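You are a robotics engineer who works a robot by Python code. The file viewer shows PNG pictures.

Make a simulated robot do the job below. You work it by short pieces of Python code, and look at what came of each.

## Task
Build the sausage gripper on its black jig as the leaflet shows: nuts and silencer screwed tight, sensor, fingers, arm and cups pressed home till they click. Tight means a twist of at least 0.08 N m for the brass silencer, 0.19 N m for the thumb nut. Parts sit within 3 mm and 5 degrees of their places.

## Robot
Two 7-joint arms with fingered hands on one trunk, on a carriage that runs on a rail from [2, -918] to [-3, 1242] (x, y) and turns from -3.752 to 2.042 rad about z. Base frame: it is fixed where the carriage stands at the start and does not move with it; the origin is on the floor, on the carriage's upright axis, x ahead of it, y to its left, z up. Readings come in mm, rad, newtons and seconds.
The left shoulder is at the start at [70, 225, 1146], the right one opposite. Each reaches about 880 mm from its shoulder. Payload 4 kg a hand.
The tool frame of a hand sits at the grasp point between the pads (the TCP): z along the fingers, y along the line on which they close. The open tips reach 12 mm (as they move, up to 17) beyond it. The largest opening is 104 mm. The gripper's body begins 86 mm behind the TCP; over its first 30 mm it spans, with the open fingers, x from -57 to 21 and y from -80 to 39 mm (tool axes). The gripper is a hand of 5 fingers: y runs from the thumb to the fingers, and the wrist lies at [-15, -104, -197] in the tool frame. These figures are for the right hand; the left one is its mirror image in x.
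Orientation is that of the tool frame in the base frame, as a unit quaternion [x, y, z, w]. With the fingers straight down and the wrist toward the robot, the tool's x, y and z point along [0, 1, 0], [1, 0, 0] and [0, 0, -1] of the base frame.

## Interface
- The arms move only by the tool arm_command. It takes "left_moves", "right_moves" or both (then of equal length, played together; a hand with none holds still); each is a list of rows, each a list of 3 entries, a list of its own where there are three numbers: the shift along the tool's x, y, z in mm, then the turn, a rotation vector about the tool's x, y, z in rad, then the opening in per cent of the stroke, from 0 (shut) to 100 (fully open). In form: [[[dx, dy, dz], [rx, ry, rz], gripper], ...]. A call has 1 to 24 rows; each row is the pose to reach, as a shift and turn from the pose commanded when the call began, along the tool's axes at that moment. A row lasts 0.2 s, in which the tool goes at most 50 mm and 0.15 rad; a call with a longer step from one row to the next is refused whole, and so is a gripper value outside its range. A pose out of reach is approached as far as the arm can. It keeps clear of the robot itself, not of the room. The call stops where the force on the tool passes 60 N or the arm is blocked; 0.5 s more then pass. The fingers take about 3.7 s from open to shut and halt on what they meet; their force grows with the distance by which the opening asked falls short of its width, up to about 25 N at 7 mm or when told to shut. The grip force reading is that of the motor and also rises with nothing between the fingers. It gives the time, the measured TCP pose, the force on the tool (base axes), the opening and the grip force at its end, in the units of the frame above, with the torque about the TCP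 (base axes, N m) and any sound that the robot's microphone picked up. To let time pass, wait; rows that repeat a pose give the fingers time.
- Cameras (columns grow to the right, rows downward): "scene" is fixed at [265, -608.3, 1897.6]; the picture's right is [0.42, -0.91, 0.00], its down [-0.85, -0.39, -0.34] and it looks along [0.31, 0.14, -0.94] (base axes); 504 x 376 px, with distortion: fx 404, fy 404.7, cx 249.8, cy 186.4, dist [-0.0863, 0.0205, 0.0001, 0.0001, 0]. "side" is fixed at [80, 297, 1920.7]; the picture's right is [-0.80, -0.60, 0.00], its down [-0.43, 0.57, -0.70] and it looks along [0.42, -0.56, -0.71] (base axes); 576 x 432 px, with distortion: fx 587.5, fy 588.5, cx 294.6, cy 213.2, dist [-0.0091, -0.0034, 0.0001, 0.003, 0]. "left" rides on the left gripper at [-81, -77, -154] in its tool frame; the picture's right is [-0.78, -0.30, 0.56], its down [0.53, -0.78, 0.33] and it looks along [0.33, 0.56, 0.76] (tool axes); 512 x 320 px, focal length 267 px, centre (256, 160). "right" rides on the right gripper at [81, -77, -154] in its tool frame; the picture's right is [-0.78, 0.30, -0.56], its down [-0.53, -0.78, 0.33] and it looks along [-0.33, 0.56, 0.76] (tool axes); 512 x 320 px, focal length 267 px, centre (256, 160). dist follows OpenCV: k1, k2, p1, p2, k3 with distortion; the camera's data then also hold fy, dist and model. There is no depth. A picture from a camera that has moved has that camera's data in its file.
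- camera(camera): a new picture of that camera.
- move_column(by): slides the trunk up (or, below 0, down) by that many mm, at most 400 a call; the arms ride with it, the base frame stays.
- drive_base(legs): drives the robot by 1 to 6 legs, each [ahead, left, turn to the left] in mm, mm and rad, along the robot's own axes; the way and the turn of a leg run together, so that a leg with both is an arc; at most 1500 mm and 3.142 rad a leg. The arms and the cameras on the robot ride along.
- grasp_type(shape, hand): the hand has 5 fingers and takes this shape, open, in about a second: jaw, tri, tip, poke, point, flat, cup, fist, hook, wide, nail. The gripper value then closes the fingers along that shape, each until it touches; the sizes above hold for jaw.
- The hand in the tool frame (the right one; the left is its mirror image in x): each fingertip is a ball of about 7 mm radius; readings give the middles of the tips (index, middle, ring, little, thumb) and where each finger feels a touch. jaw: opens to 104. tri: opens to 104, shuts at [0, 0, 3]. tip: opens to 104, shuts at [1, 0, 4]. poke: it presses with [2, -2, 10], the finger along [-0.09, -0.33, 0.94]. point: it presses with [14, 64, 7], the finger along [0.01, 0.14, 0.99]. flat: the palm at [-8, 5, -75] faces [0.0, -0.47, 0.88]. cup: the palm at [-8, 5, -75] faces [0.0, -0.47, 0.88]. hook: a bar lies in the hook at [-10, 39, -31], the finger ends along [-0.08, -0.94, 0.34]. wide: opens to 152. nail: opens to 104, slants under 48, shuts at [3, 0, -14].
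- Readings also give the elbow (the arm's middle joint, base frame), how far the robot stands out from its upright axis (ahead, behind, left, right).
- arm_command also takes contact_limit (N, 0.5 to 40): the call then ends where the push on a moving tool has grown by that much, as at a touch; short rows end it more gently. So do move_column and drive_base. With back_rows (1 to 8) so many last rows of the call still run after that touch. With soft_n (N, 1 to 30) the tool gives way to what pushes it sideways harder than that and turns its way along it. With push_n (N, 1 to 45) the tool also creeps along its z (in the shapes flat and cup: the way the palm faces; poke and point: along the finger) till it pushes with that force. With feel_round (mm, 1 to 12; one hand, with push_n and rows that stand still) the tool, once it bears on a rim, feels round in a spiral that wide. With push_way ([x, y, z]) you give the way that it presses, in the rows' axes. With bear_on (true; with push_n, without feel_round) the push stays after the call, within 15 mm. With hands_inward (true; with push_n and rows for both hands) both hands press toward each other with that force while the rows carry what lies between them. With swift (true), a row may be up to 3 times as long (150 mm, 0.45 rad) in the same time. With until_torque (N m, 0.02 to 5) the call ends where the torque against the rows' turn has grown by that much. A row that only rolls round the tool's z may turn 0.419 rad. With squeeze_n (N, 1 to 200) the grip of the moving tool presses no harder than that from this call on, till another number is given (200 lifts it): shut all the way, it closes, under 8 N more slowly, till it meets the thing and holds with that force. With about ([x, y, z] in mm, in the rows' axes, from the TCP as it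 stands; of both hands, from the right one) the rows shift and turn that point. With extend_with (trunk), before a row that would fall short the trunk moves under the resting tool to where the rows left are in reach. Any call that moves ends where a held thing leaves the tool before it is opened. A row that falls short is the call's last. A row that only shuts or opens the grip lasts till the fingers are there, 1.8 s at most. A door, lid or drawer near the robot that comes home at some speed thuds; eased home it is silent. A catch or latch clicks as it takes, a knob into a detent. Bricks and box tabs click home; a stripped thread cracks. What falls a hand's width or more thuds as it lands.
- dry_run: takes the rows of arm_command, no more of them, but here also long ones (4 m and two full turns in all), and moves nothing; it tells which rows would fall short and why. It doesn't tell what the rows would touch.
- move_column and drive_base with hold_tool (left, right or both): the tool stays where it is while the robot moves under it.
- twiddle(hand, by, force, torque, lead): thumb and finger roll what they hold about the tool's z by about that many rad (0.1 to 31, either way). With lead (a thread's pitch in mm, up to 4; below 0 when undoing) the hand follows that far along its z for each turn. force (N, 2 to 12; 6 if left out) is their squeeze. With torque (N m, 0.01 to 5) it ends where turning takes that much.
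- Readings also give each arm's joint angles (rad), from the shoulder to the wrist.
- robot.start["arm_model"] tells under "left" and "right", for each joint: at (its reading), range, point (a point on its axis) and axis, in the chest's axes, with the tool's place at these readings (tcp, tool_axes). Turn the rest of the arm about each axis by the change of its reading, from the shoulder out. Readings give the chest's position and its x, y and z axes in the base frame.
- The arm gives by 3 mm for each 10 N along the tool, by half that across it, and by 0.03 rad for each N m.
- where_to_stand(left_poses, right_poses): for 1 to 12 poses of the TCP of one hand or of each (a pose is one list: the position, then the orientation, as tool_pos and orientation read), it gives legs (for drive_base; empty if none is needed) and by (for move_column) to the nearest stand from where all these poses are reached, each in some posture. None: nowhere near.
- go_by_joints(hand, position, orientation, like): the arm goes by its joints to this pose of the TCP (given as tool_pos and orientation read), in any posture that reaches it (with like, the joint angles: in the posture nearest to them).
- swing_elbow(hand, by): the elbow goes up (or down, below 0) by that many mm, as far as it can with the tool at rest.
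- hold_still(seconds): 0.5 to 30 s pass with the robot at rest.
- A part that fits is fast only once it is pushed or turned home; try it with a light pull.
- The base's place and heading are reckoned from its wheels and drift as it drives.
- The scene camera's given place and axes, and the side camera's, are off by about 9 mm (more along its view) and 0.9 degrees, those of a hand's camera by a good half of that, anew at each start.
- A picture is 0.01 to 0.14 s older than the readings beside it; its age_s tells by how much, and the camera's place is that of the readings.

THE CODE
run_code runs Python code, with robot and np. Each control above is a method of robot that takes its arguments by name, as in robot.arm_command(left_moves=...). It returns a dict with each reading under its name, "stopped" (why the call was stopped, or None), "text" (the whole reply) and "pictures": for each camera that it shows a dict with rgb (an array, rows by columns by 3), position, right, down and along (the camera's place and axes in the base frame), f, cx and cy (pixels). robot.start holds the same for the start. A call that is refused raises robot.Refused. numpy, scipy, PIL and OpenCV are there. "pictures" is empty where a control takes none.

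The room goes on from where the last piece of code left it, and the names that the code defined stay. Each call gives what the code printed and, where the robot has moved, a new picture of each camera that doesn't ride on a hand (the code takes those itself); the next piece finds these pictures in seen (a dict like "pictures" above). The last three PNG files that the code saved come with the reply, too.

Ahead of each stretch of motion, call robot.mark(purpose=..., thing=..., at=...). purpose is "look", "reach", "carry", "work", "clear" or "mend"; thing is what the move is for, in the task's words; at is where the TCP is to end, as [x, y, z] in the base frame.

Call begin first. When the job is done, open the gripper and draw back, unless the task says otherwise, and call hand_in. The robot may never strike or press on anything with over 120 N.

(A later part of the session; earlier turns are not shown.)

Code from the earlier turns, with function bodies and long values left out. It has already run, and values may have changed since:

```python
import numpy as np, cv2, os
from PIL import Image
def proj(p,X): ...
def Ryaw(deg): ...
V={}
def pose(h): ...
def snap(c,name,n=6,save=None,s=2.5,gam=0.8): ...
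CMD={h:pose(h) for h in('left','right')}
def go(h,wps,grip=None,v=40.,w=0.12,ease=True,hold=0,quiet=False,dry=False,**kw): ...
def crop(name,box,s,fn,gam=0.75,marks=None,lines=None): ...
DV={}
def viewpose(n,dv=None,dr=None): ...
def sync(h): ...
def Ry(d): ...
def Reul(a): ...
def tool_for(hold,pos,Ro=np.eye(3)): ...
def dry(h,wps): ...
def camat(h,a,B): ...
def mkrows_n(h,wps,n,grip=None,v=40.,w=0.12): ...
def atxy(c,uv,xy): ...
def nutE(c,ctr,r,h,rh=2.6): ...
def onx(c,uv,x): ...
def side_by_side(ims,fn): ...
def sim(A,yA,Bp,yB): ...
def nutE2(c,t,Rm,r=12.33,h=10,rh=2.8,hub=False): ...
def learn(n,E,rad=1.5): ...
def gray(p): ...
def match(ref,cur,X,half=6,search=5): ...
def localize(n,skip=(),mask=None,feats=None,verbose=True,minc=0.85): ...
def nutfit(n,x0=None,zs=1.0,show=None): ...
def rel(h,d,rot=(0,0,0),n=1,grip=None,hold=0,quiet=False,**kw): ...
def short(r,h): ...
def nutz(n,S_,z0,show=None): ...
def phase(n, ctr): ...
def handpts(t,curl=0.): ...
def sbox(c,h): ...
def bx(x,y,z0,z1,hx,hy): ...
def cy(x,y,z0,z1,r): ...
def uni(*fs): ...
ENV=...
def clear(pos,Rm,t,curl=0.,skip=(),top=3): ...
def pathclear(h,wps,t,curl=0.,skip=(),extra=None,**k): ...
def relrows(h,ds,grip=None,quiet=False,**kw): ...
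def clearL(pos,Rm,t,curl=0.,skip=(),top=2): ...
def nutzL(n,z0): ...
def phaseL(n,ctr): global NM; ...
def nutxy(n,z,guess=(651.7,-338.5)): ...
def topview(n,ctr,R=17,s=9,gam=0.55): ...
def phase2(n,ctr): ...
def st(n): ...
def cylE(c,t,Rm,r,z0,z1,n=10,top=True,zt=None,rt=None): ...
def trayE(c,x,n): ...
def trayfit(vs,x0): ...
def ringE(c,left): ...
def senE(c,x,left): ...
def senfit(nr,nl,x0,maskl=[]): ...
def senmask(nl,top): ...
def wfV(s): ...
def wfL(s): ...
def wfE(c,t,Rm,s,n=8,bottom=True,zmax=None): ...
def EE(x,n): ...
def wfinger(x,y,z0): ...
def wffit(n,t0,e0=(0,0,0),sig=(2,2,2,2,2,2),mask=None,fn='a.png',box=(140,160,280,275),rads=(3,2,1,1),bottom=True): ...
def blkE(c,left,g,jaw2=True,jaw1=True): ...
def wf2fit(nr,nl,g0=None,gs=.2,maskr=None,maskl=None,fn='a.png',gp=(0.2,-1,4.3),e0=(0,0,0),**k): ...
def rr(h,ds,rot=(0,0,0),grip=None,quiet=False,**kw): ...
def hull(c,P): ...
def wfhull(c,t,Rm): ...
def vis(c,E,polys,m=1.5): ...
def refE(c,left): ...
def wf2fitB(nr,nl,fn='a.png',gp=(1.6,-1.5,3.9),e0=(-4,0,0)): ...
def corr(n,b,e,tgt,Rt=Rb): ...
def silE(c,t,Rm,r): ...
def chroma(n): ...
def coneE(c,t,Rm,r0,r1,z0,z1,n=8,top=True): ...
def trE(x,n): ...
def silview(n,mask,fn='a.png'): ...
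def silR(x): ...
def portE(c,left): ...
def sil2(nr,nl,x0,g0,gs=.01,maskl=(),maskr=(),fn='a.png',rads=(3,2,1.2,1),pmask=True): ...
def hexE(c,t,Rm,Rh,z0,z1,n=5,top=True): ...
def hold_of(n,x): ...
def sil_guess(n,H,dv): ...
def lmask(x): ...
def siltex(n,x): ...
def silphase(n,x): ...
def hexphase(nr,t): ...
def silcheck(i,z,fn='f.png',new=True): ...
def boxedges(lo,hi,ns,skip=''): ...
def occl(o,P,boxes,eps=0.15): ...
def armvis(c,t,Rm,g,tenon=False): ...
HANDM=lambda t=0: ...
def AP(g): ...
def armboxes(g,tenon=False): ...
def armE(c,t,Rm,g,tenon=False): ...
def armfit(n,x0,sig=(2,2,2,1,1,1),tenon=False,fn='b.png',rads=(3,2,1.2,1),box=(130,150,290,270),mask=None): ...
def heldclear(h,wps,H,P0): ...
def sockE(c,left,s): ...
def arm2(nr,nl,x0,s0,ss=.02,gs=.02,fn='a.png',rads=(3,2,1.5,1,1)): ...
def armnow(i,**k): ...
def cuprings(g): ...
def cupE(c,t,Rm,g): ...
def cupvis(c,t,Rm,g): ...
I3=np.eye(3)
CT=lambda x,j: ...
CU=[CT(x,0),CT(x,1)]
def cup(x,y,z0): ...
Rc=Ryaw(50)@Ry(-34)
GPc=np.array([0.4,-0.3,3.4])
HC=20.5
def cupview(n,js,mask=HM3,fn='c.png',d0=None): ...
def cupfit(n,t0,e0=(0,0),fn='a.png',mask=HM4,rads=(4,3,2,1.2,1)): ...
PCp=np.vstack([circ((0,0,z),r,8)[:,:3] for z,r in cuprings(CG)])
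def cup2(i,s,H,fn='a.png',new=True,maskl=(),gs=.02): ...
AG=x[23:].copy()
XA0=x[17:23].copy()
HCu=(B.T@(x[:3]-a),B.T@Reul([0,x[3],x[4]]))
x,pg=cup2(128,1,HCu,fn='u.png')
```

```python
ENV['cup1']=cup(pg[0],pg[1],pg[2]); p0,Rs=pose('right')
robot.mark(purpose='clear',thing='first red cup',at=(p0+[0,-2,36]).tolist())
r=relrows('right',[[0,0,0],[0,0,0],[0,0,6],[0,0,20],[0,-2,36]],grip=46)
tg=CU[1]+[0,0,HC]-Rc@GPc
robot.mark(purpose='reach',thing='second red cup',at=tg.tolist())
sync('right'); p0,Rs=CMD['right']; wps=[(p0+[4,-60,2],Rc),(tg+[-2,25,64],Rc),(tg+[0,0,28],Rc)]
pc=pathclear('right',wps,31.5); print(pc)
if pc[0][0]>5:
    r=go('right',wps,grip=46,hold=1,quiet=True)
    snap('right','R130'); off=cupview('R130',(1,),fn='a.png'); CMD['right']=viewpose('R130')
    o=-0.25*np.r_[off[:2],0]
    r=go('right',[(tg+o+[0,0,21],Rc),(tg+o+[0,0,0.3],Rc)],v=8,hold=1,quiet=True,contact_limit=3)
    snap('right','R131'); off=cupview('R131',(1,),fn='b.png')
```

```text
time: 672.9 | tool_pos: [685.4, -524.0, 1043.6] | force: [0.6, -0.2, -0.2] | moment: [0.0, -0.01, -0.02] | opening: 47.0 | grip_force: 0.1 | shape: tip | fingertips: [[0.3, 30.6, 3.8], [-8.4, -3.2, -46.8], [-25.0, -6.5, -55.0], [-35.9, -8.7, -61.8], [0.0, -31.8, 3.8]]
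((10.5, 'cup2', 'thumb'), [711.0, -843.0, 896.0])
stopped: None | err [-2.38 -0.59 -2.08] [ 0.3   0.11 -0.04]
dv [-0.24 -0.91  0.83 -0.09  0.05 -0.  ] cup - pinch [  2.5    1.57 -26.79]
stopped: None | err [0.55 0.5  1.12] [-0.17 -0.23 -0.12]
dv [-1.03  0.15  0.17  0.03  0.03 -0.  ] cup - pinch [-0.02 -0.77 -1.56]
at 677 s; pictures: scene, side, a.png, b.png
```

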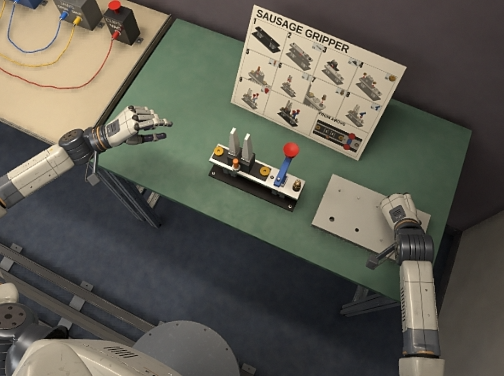

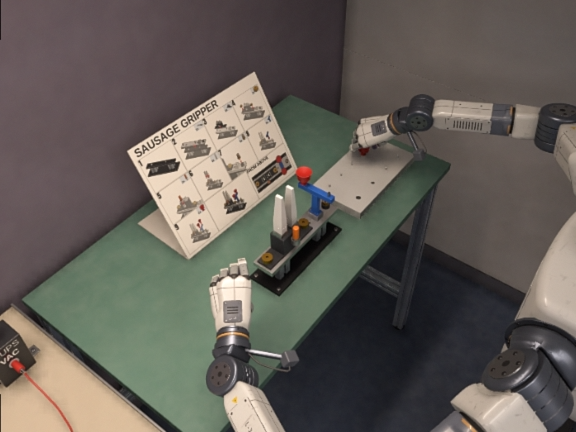

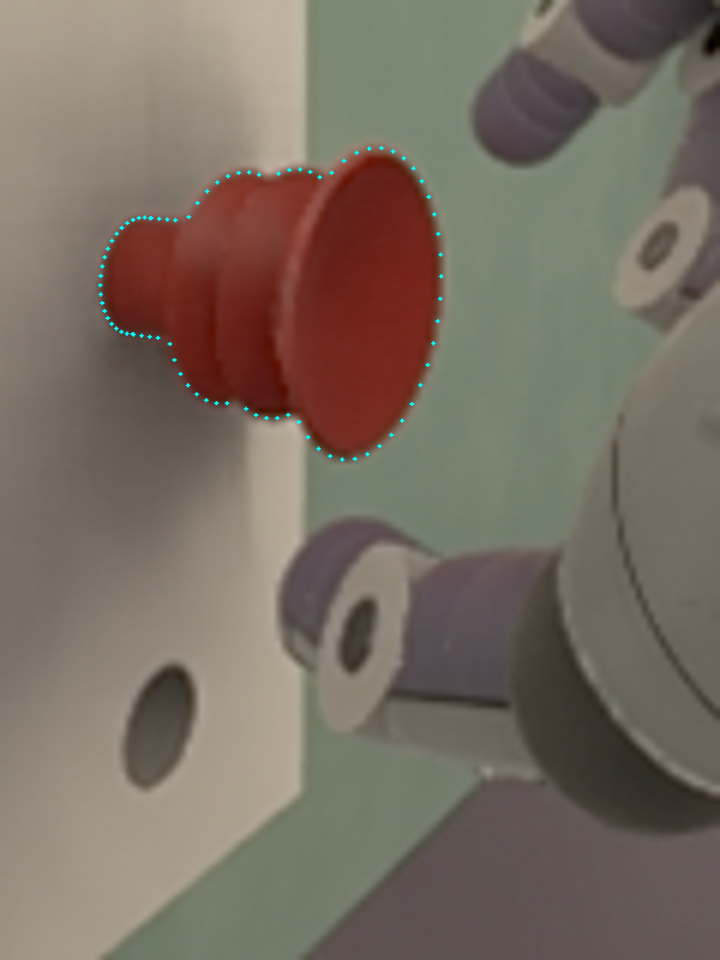

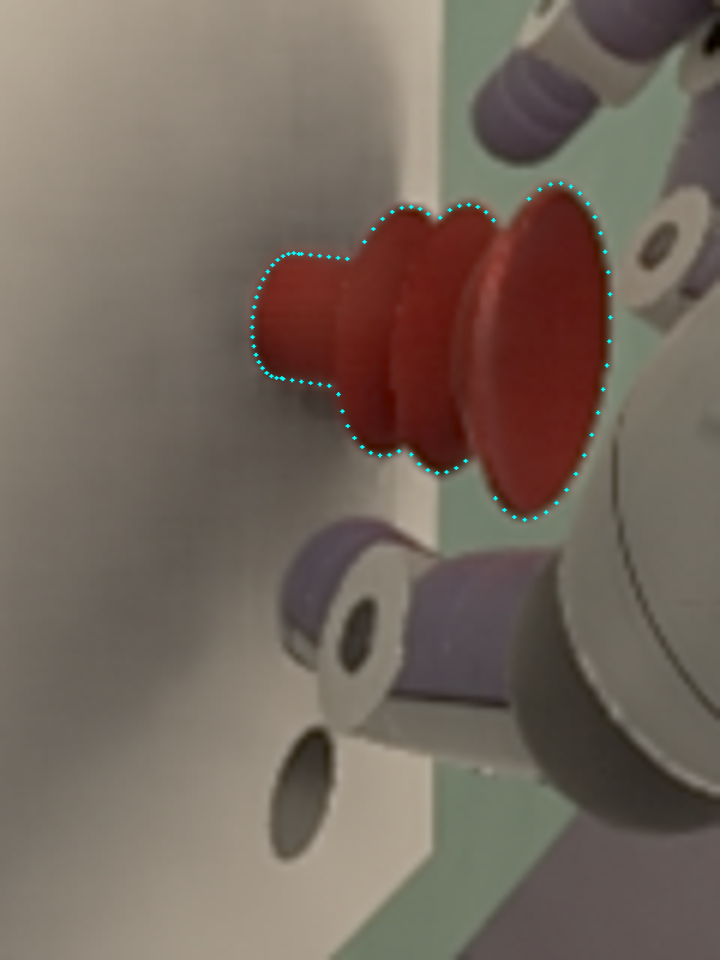

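```python
r=relrows('right',[[0,-0.5,-1.2]]*5,grip=0,squeeze_n=9)
snap('right','R132'); DV['R132']=DV['R131'].copy(); x=cupfit('R132',CU[1]+[0,0,HC],fn='c.png')
a,B=viewpose('R132'); HCu=(B.T@(x[:3]-a),B.T@Reul([0,x[3]*.7,x[4]*.7]))
PN=XA0[:3]+Reul(XA0[3:])@[-AG[8],0,AG[7]]; pe,Re=tool_for(HCu,PN,I3); del ENV['cup2']
sync('right'); p0,Rs=CMD['right']
wps=[(p0+[0,0,14],Rs),(p0+[-1,3,40],Rs),(pe+[22,-100,32],Re),(pe+[1,-14,34],Re),(pe+[0,0,18],Re)]
m=heldclear('right',wps,HCu,PCp); print(sorted(m)[:5],pathclear('right',wps,20,1.),clear(pe,Re,31.5)); dry('right',wps+[(pe,Re)])
```

```text
time: 678.4 | tool_pos: [710.7, -841.3, 868.9] | force: [-0.8, 0.1, -1.4] | mean force: [0.08, -0.16, 0.21] | moment: [-0.02, 0.0, -0.01] | opening: 25.5 | grip_force: 9.3 | shape: tip | fingertips: [[0.0, 18.4, 4.2], [-8.9, -4.3, -51.6], [-24.4, -6.9, -58.8], [-35.9, -8.0, -64.9], [0.3, -22.2, 3.3]] | touch: [[-0.9, 13.6, 2.6], -, -, -, [-1.2, -17.5, 2.6]]
cup bottom [ 711.02 -844.87  845.39] tilt [ 1.62 -0.06] gp [-1.13 -1.44  4.32]
[(5.3, 'tray'), (7.0, 'arm'), (10.6, 'tray'), (11.3, 'arm'), (16.3, 'tray')] ((19.2, 'tray', 'thumb'), [711.0, -842.0, 875.0]) [(19.0, 'arm', 'thumb'), (34.6, 'cup1', 'index'), (38.2, 'wf1', 'index')]
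every row is in reach
right fingertips at the last pose, as now bent (base frame): [[627.0, -508.0, 1001.0], [594.0, -510.0, 1051.0], [598.0, -518.0, 1066.0], [602.0, -522.0, 1078.0], [600.0, -539.0, 1001.0]]
at 678 s; pictures: scene, side, c.png
```

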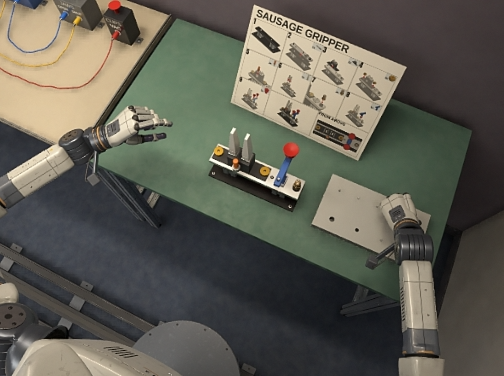

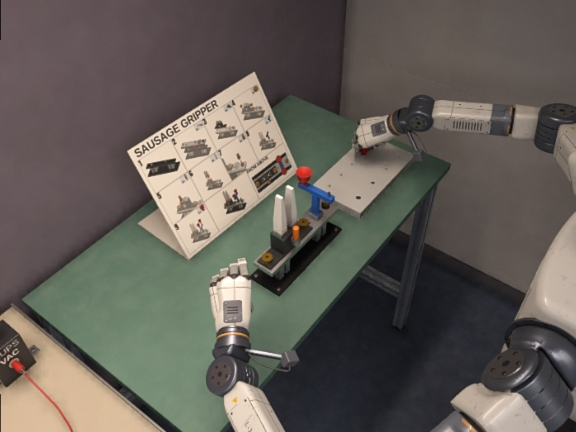

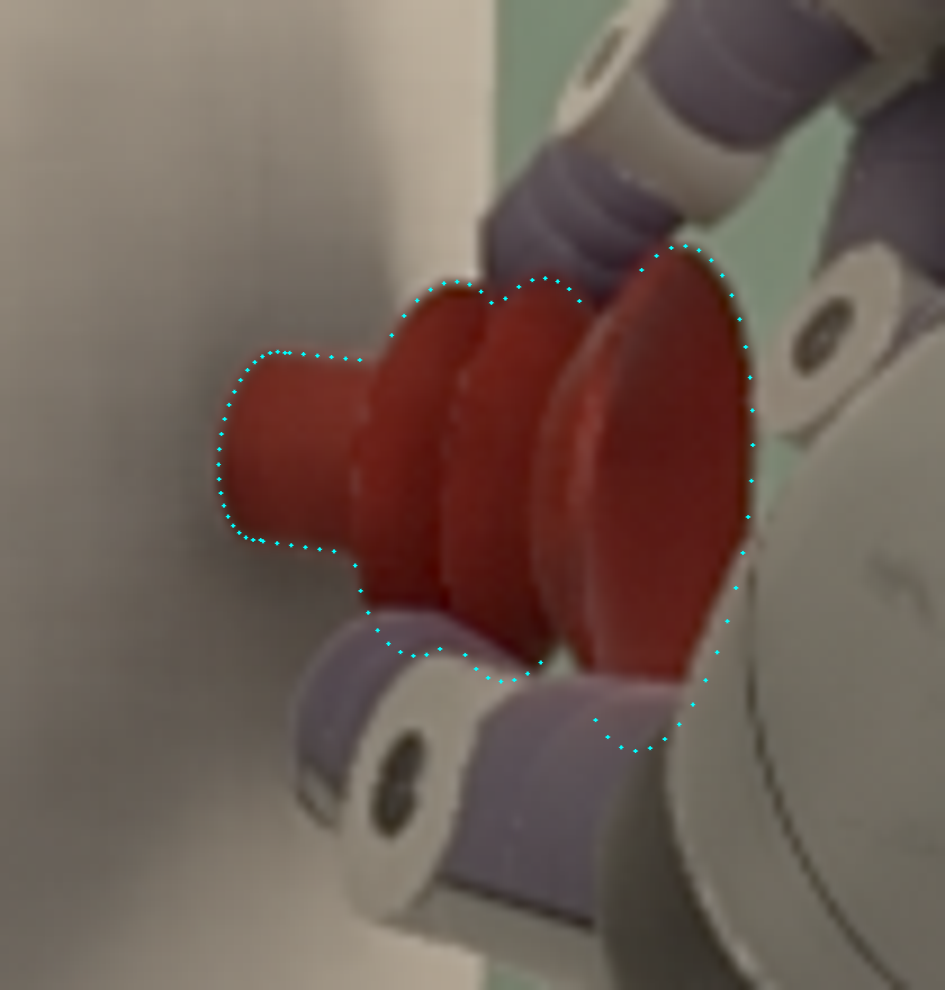

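```python
robot.mark(purpose='carry',thing='second red cup',at=pe.tolist())
r=go('right',wps,v=22,hold=2,quiet=True); short(r,'right')
x,pg=cup2(133,-1,HCu,fn='v.png')
```

```text
stopped: None | err [ 0.87 -0.6  -0.52] [ 0.39  0.15 -0.17]
time: 682.8 | tool_pos: [613.9, -520.9, 1021.8] | force: [-0.3, -1.2, -0.1] | mean force: [0.2, -0.18, -0.67] | moment: [0.02, -0.03, -0.01] | opening: 24.4 | grip_force: 9.0 | shape: tip | fingertips: [[1.0, 18.4, 4.2], [-7.7, -2.3, -58.5], [-24.9, -5.3, -64.7], [-36.5, -4.3, -71.3], [0.4, -22.3, 3.5]] | touch: [[-0.3, 14.3, 4.5], -, -, -, [-1.4, -17.2, 2.6]]
cup bottom [ 614.97 -523.55  998.36] tilt [ 0.66 -0.32] gp [-0.69 -1.43  3.89]
cup - peg base [-0.1   0.41 16.17] tilt [ 1.22 -0.09] gp [-0.69 -1.48  3.73] 
 dv [ 0.02 -0.06 -0.66  0.11 -0.29  0.04  0.17  0.54 -0.78  0.08  0.14  0.04] 
 arm [ 651.24 -523.78  908.56    0.38   -0.25   -0.08]
at 683 s; pictures: scene, side, v.png
```

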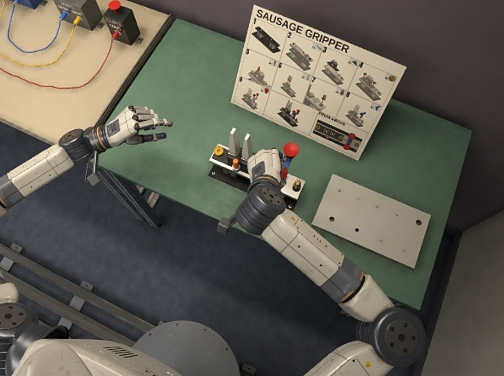

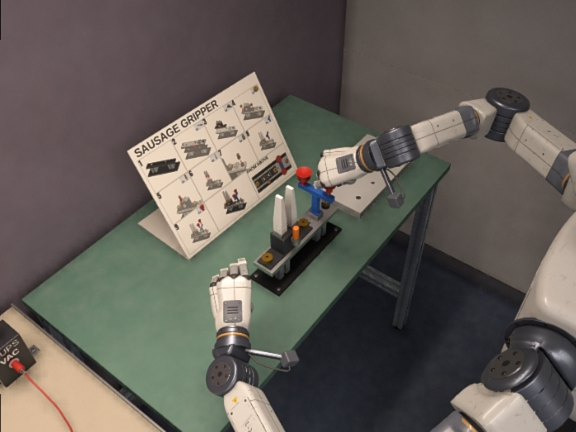

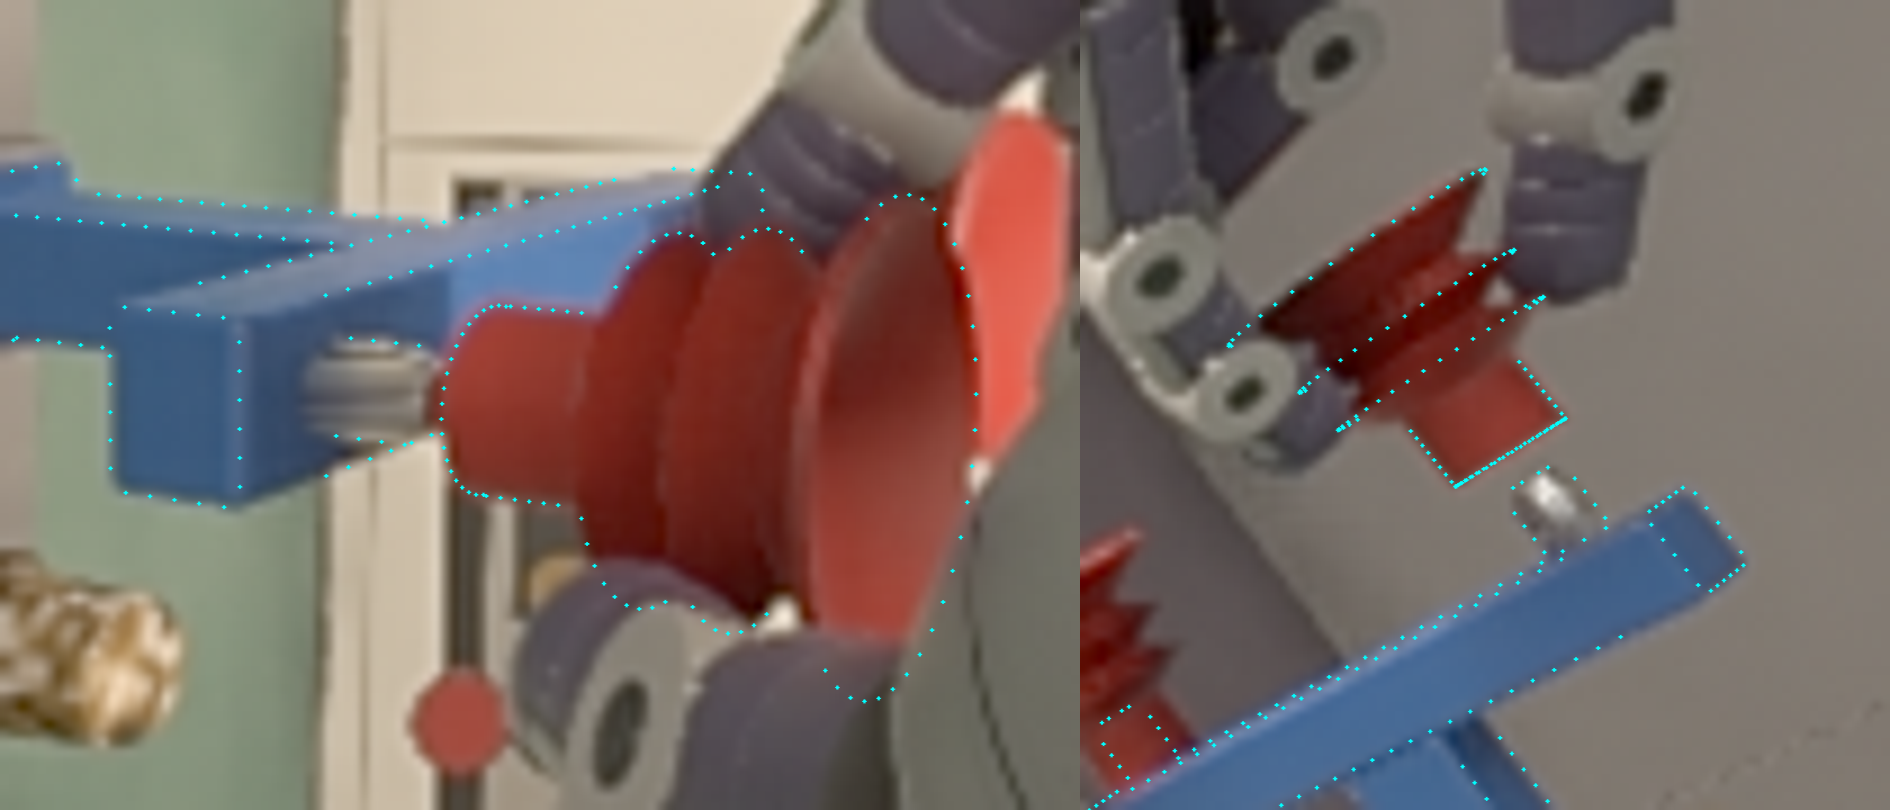

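```python
a,B=viewpose('R133'); HCu=(B.T@(x[:3]-a),B.T@Reul([0,x[3],x[4]]))
r=rr('right',[[0.2,-0.45,-z] for z in(1.5,3,4.3,5.6,6.9,8.2,9.5,10.8)],contact_limit=2.2)
x,pg=cup2(134,-1,HCu,fn='w.png')
```

```text
time: 684.9 | tool_pos: [612.9, -521.9, 1010.8] | force: [0.3, 0.5, -1.2] | moment: [0.02, 0.04, -0.02] | opening: 24.2 | grip_force: 8.9 | shape: tip | fingertips: [[1.0, 18.4, 4.2], [-7.7, -2.3, -58.5], [-25.6, -4.1, -65.1], [-36.5, -4.3, -71.3], [0.4, -22.3, 3.5]] | touch: [[-0.6, 13.7, 3.9], -, -, -, [-0.5, -17.1, 3.5]]
cup bottom [ 611.45 -522.97  988.25] tilt [-2.27  0.76] gp [ 1.37 -3.14  1.16]
cup - peg base [-0.3   0.14  5.  ] tilt [0.88 0.18] gp [ 0.01 -1.68  3.17] 
 dv [ 1.34  0.26 -0.58  0.06 -0.24  0.06  0.17  0.09 -0.77  0.09  0.07  0.01] 
 arm [ 650.84 -523.63  908.59    0.56   -0.05   -0.46]
at 685 s; pictures: scene, side, w.png
```

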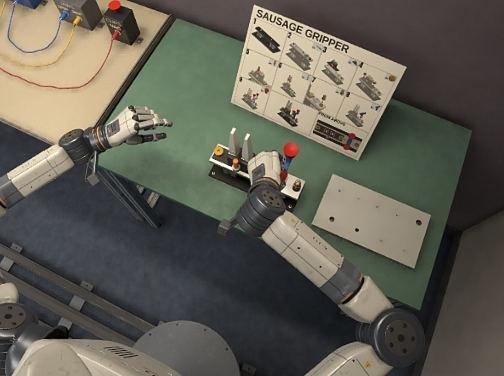

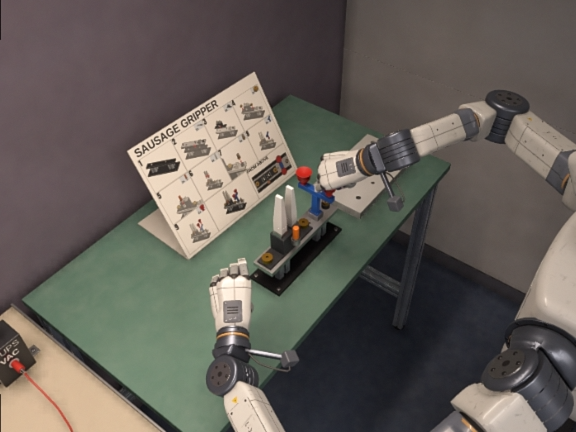

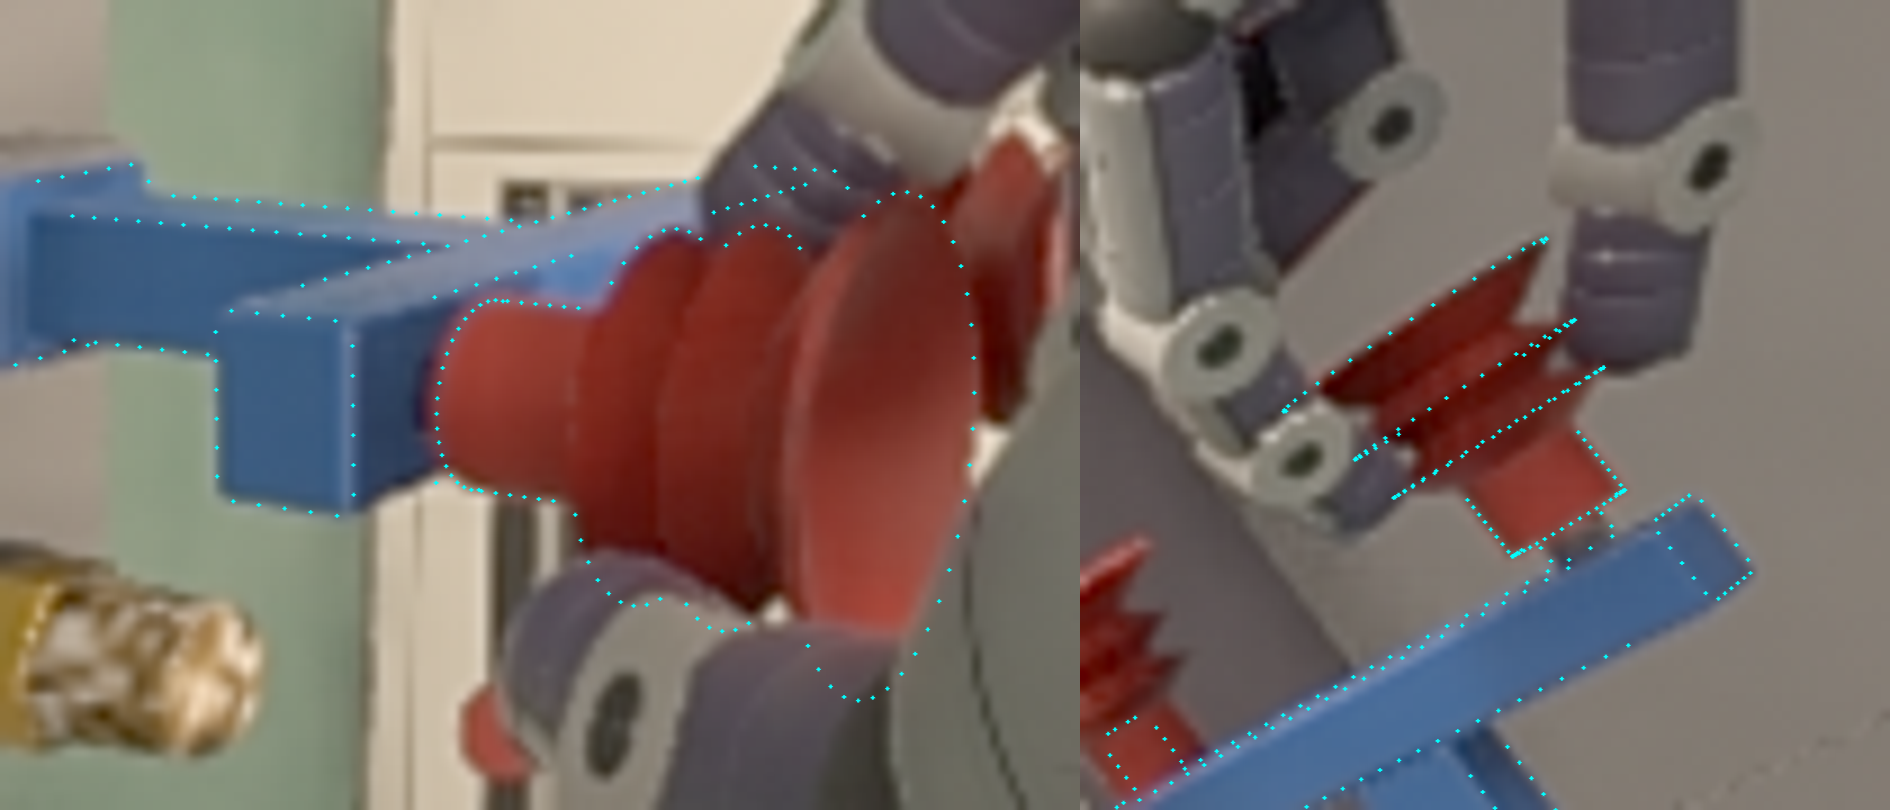

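```python
robot.mark(purpose='work',thing='second red cup',at=(pose('right')[0]+[0,0,-5]).tolist())
r=rr('right',[[0.2,0,-z] for z in(1.3,2.6,3.9,5.2,6.5,7.7)],contact_limit=7)
x,pg=cup2(135,-1,HCu,fn='x.png')
```

```text
time: 686.4 | tool_pos: [613.2, -520.7, 1004.9] | force: [-1.7, -1.6, 4.7] | moment: [-0.06, -0.02, -0.01] | opening: 24.0 | grip_force: 8.8 | shape: tip | fingertips: [[-0.1, 17.8, 4.3], [-7.7, -2.3, -58.5], [-25.6, -4.1, -65.1], [-36.5, -4.3, -71.3], [0.4, -22.3, 3.5]] | touch: [[-0.5, 14.5, 4.3], -, -, -, [-1.9, -17.7, 2.8]] | heard: snap
cup bottom [ 612.8  -523.35  982.03] tilt [-0.58 -0.34] gp [-0.08 -2.92  1.9 ]
cup - peg base [-0.15 -0.49 -0.11] tilt [-0.75 -0.13] gp [-0.48 -2.56  2.53] 
 dv [ 1.07 -0.45 -0.23  0.09 -0.22  0.02  0.25  0.45 -0.82  0.09  0.06  0.05] 
 arm [ 650.9  -523.65  908.35    0.67    0.06   -0.52]
at 686 s; pictures: scene, side, x.png
```

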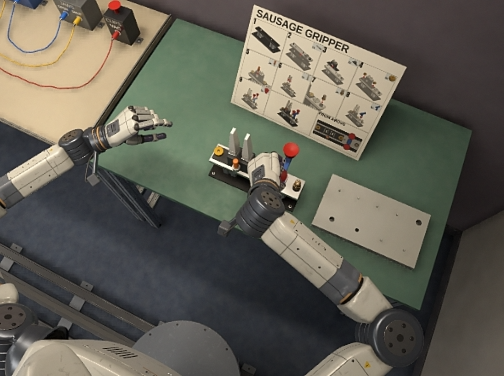

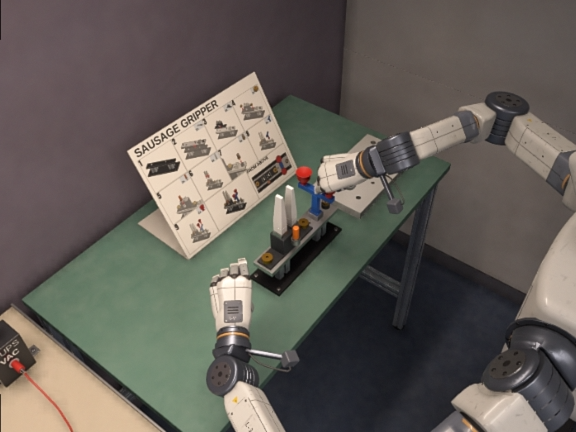

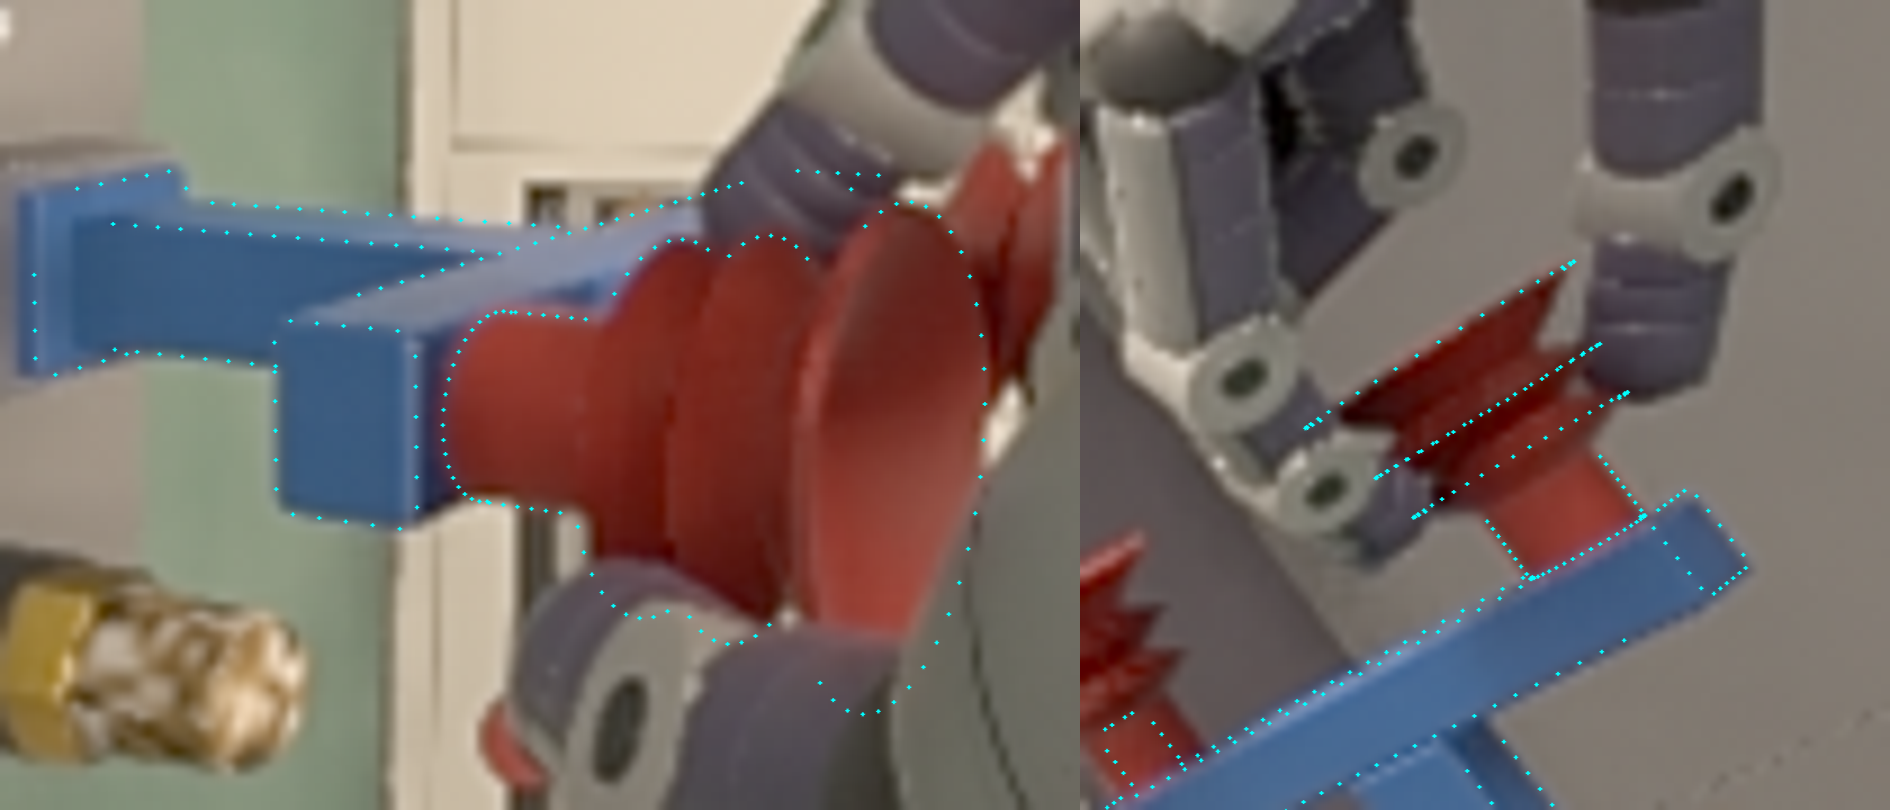

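```python
r=rr('right',[[-0.2,-0.2,z] for z in(1.3,2.6,3.6,4.4,5,5,5)])
x,pg=cup2(136,-1,HCu,fn='y.png')
```

```text
time: 687.9 | tool_pos: [613.2, -522.0, 1006.9] | force: [-0.8, 0.2, -2.1] | mean force: [0.34, 0.37, -3.11] | moment: [-0.02, 0.0, 0.04] | opening: 23.9 | grip_force: 8.7 | shape: tip | fingertips: [[0.7, 17.7, 4.1], [-7.7, -2.3, -58.5], [-25.6, -4.1, -65.1], [-36.5, -4.3, -71.3], [1.9, -22.2, 2.4]] | touch: [[0.2, 12.9, 3.6], -, -, -, [0.3, -17.6, 3.6]]
cup bottom [ 613.7  -524.49  983.07] tilt [ 0.35 -0.55] gp [ 0.13 -1.81  3.67]
cup - peg base [ 0.06 -0.41  0.21] tilt [-0.12 -0.21] gp [ 0.05 -1.79  3.93] 
 dv [ 0.78  0.23 -0.93  0.14 -0.28  0.04 -0.01  0.24 -0.67  0.04  0.13 -0.01] 
 arm [ 651.12 -523.7   908.61    0.56   -0.16   -0.17]
at 688 s; pictures: scene, side, y.png
```

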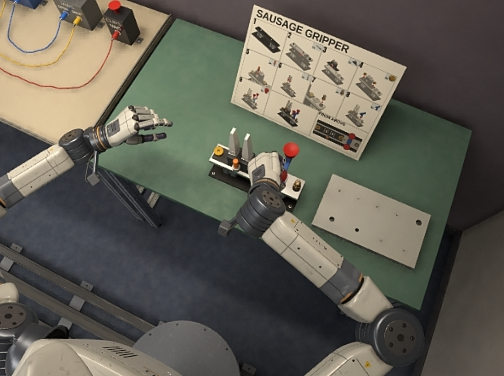

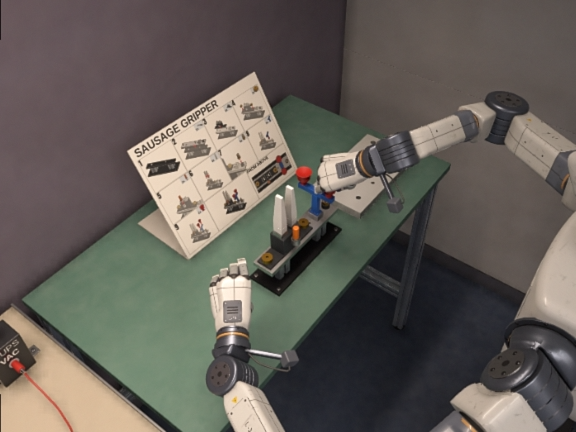

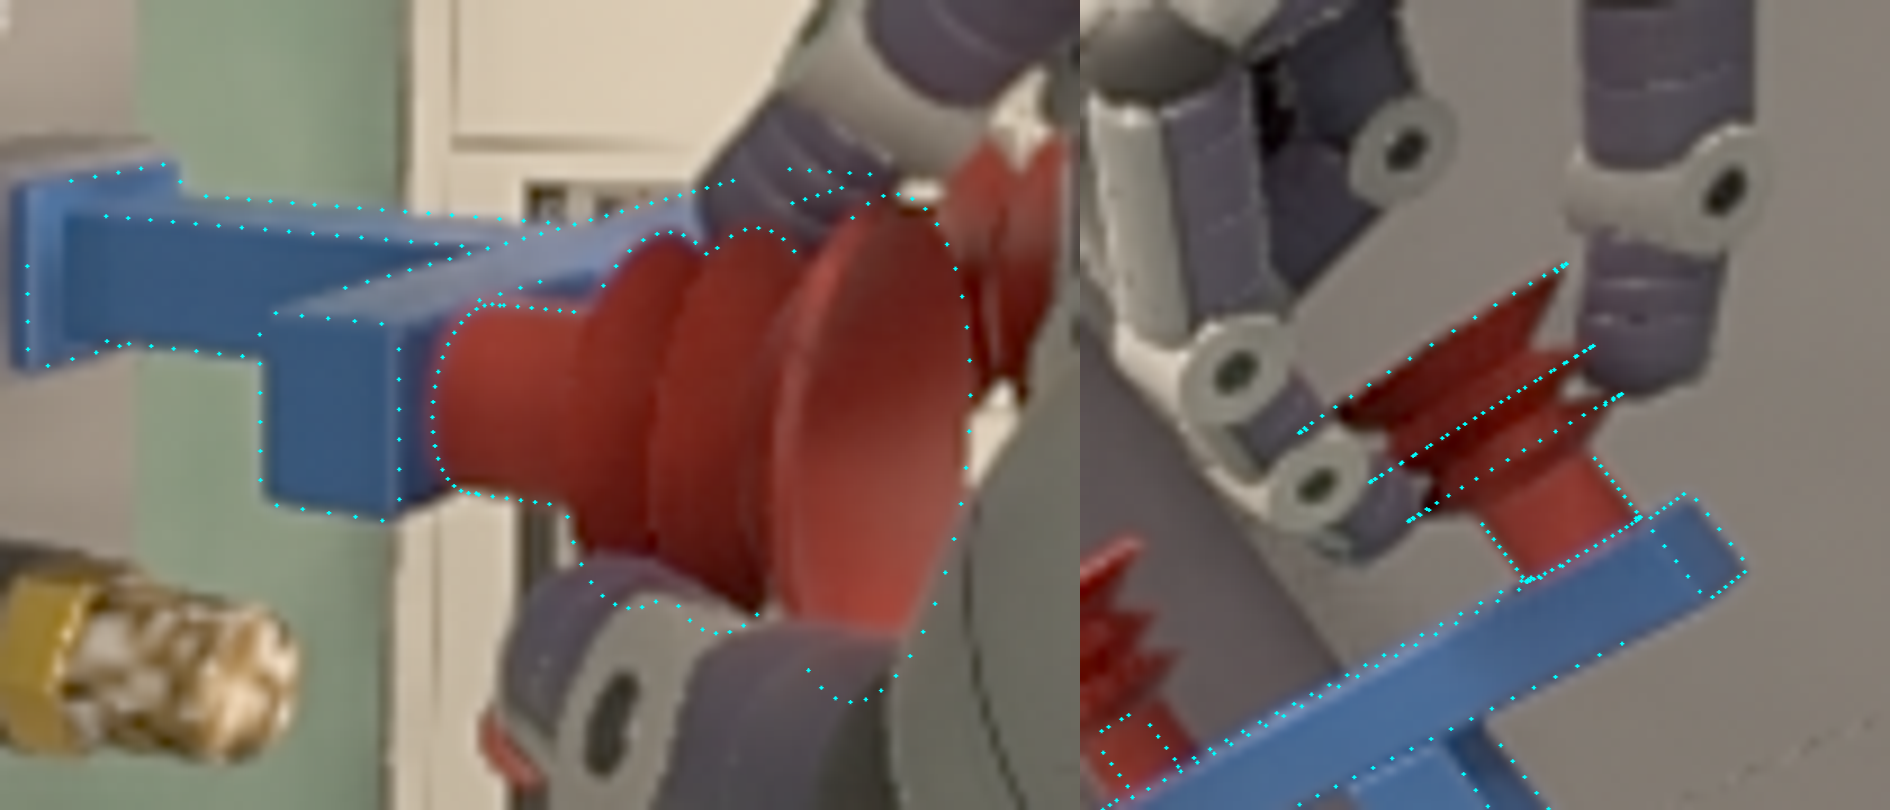

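```python
ENV['cup2']=cup(*pg); p0,Rs=pose('right'); pf=np.array([560,-600,1075.]); Rf=Ryaw(75)@Ry(-36)
c=camat('right',pf,Rf); print(proj(c,[[651,-320,891],[651,-590,891],[651,-405,1062],[687,-523,1017],[615,-523,1017]]).round())
robot.mark(purpose='clear',thing='second red cup',at=pf.tolist())
r=relrows('right',[[0,0,0],[0,0,0],[-0.7,-0.8,6],[-1,-1,20],[-3,-4,36]],grip=46)
sync('right'); p0,Rs=CMD['right']; wps=[(p0+[-14,-20,16],Rs),(pf,Rf)]; pc=pathclear('right',wps,38); print(pc)
if pc[0][0]>5:
    r=go('right',wps,grip=60,v=25,quiet=True)
    snap('right','R140',save='a.png'); snap('left','L140'); DV['L140']=DV['L61']; crop('L140',(300,50,512,320),4.5,'b.png')
```

```text
[[209.  45.]
 [152. 205.]
 [303.  77.]
 [262. 173.]
 [238. 148.]]
time: 690.2 | tool_pos: [610.4, -525.8, 1042.6] | force: [0.4, 0.0, -0.4] | moment: [-0.02, 0.01, 0.0] | opening: 47.0 | grip_force: 0.0 | shape: tip | fingertips: [[0.1, 30.6, 4.1], [-8.6, -4.0, -47.4], [-24.9, -8.1, -55.1], [-36.1, -7.9, -62.0], [1.0, -32.3, 2.8]]
((21.5, 'cup2', 'index'), [607.0, -530.0, 1046.0])
stopped: None | err [ 0.2 -2.1  0.7] [ 0.12 -0.19  0.07]
at 692 s; pictures: scene, side, a.png, b.png
```

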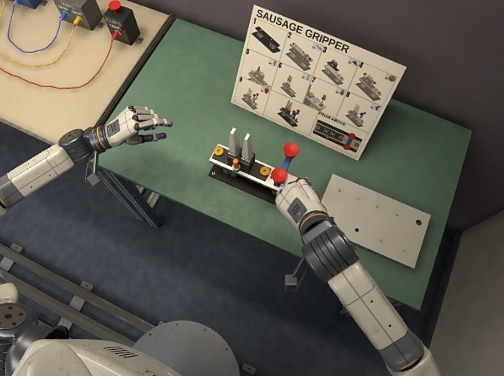

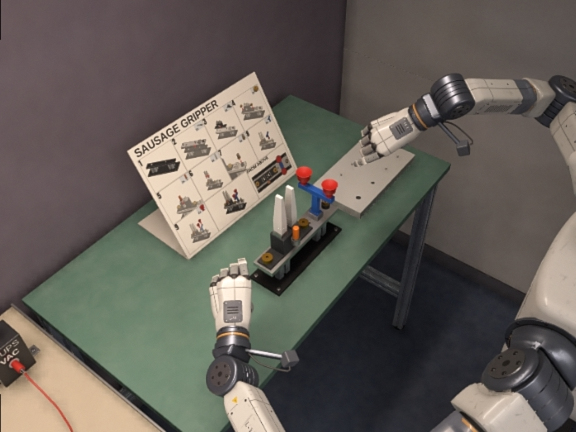

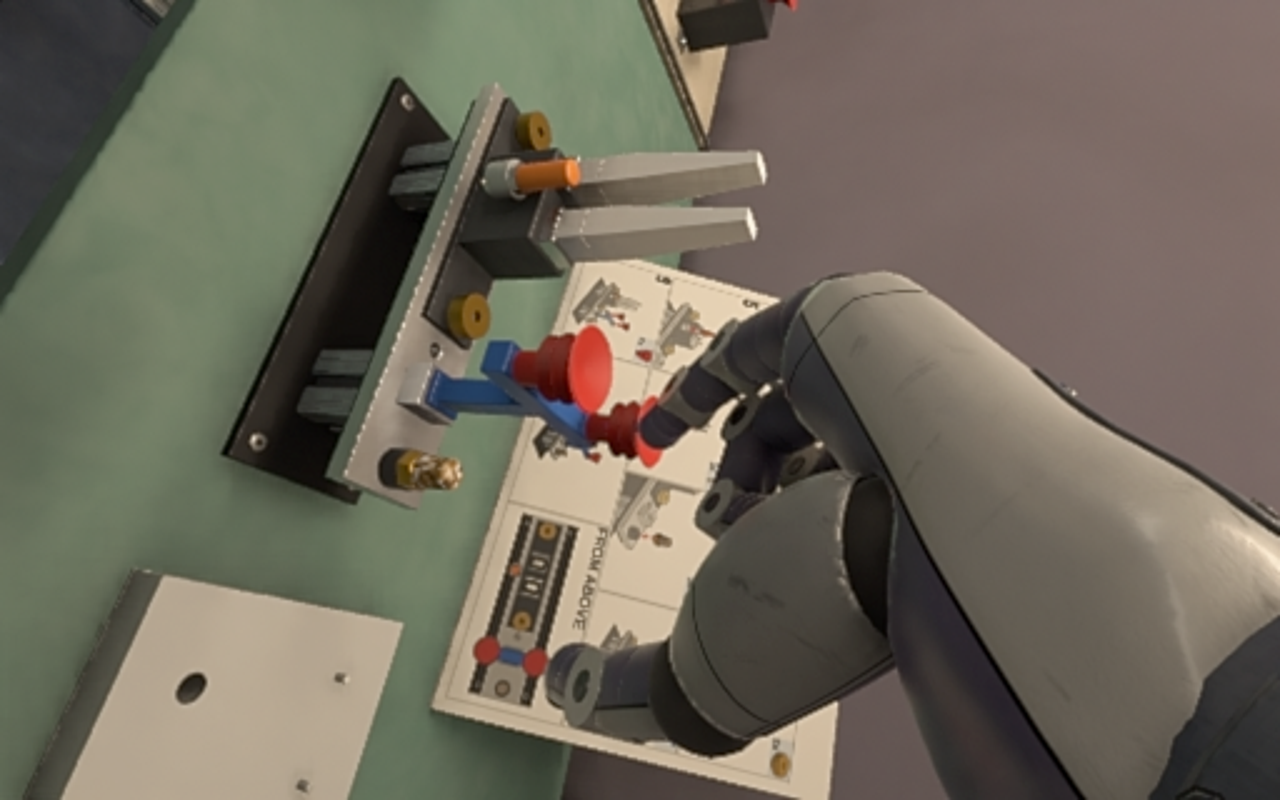

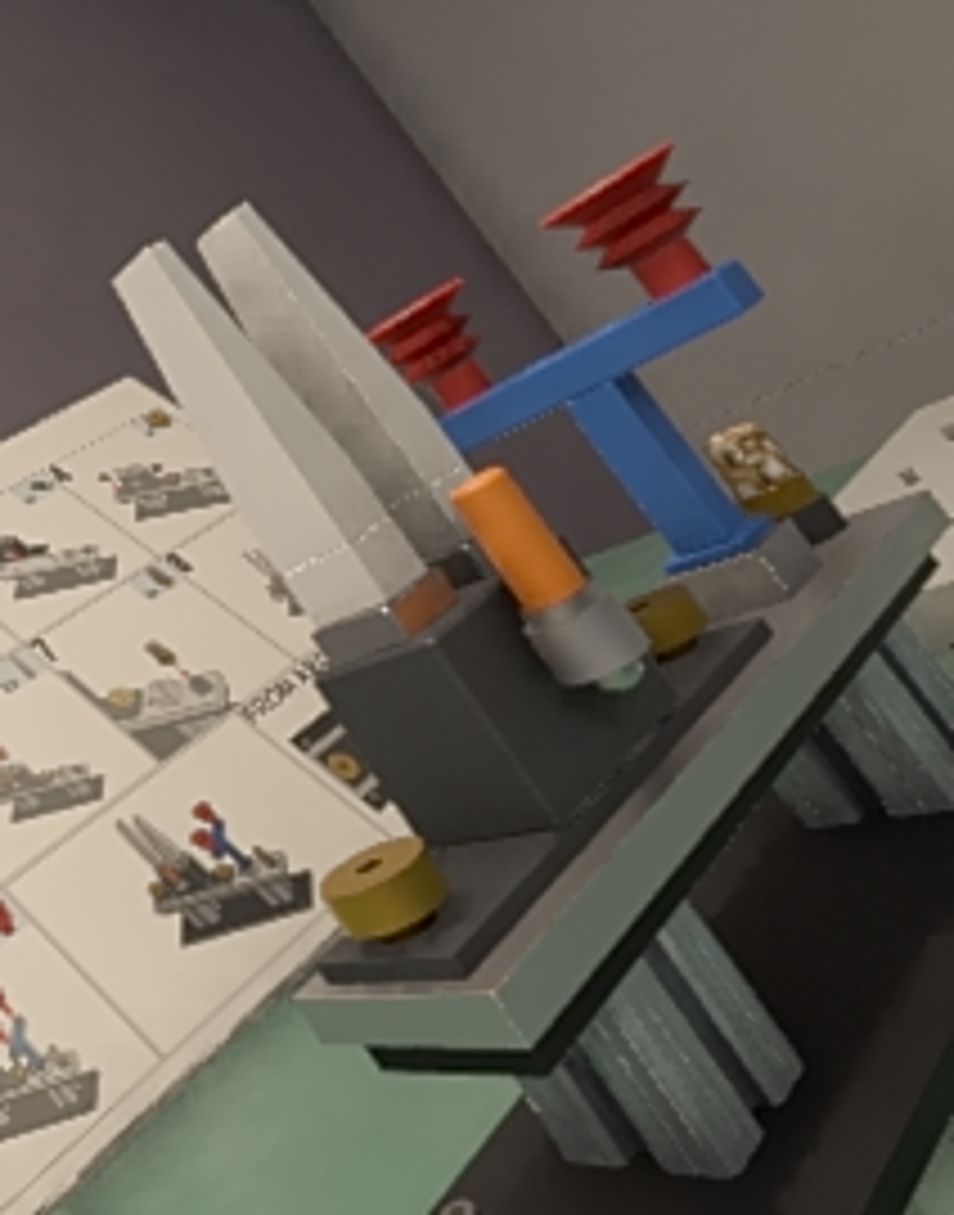

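```python
def shift(a,b,box):
    x0,y0,x1,y1=box; A=V[a]['fl'][y0:y1,x0:x1].mean(2).astype(np.float32); B=V[b]['fl'][y0:y1,x0:x1].mean(2).astype(np.float32)
    cc,M=cv2.findTransformECC(A,B,np.eye(2,3,dtype=np.float32),cv2.MOTION_TRANSLATION); return M[:,2].round(2),round(cc,3)
for nm,box in dict(nutA=(368,232,402,262),plate_left=(362,262,425,280),plate_right=(492,160,511,178),jigpost=(420,285,480,318),sensor=(412,175,445,205)).items(): print(nm,shift('L71','L140',box))
snap('scene','S140'); snap('side','D140')
Image.fromarray(np.vstack([np.hstack([crop(n,(0,0,504,376),1.8,None) for n in('S1','S140')]),np.hstack([crop(n,(40,30,544,406),1.8,None) for n in('D1','D140')])])).save('z.png')
side_by_side([crop('R140',(85,25,315,210),5,None,.7)],'aa.png')
```

```text
nutA (array([-0.16,  0.01], dtype=float32), 0.996)
plate_left (array([-0.33, -0.18], dtype=float32), 0.962)
plate_right (array([-0.22,  0.8 ], dtype=float32), 0.874)
jigpost (array([-0.08, -0.05], dtype=float32), 0.999)
sensor (array([-0.24, -0.06], dtype=float32), 0.99)
at 692 s; pictures: z.png, aa.png
```

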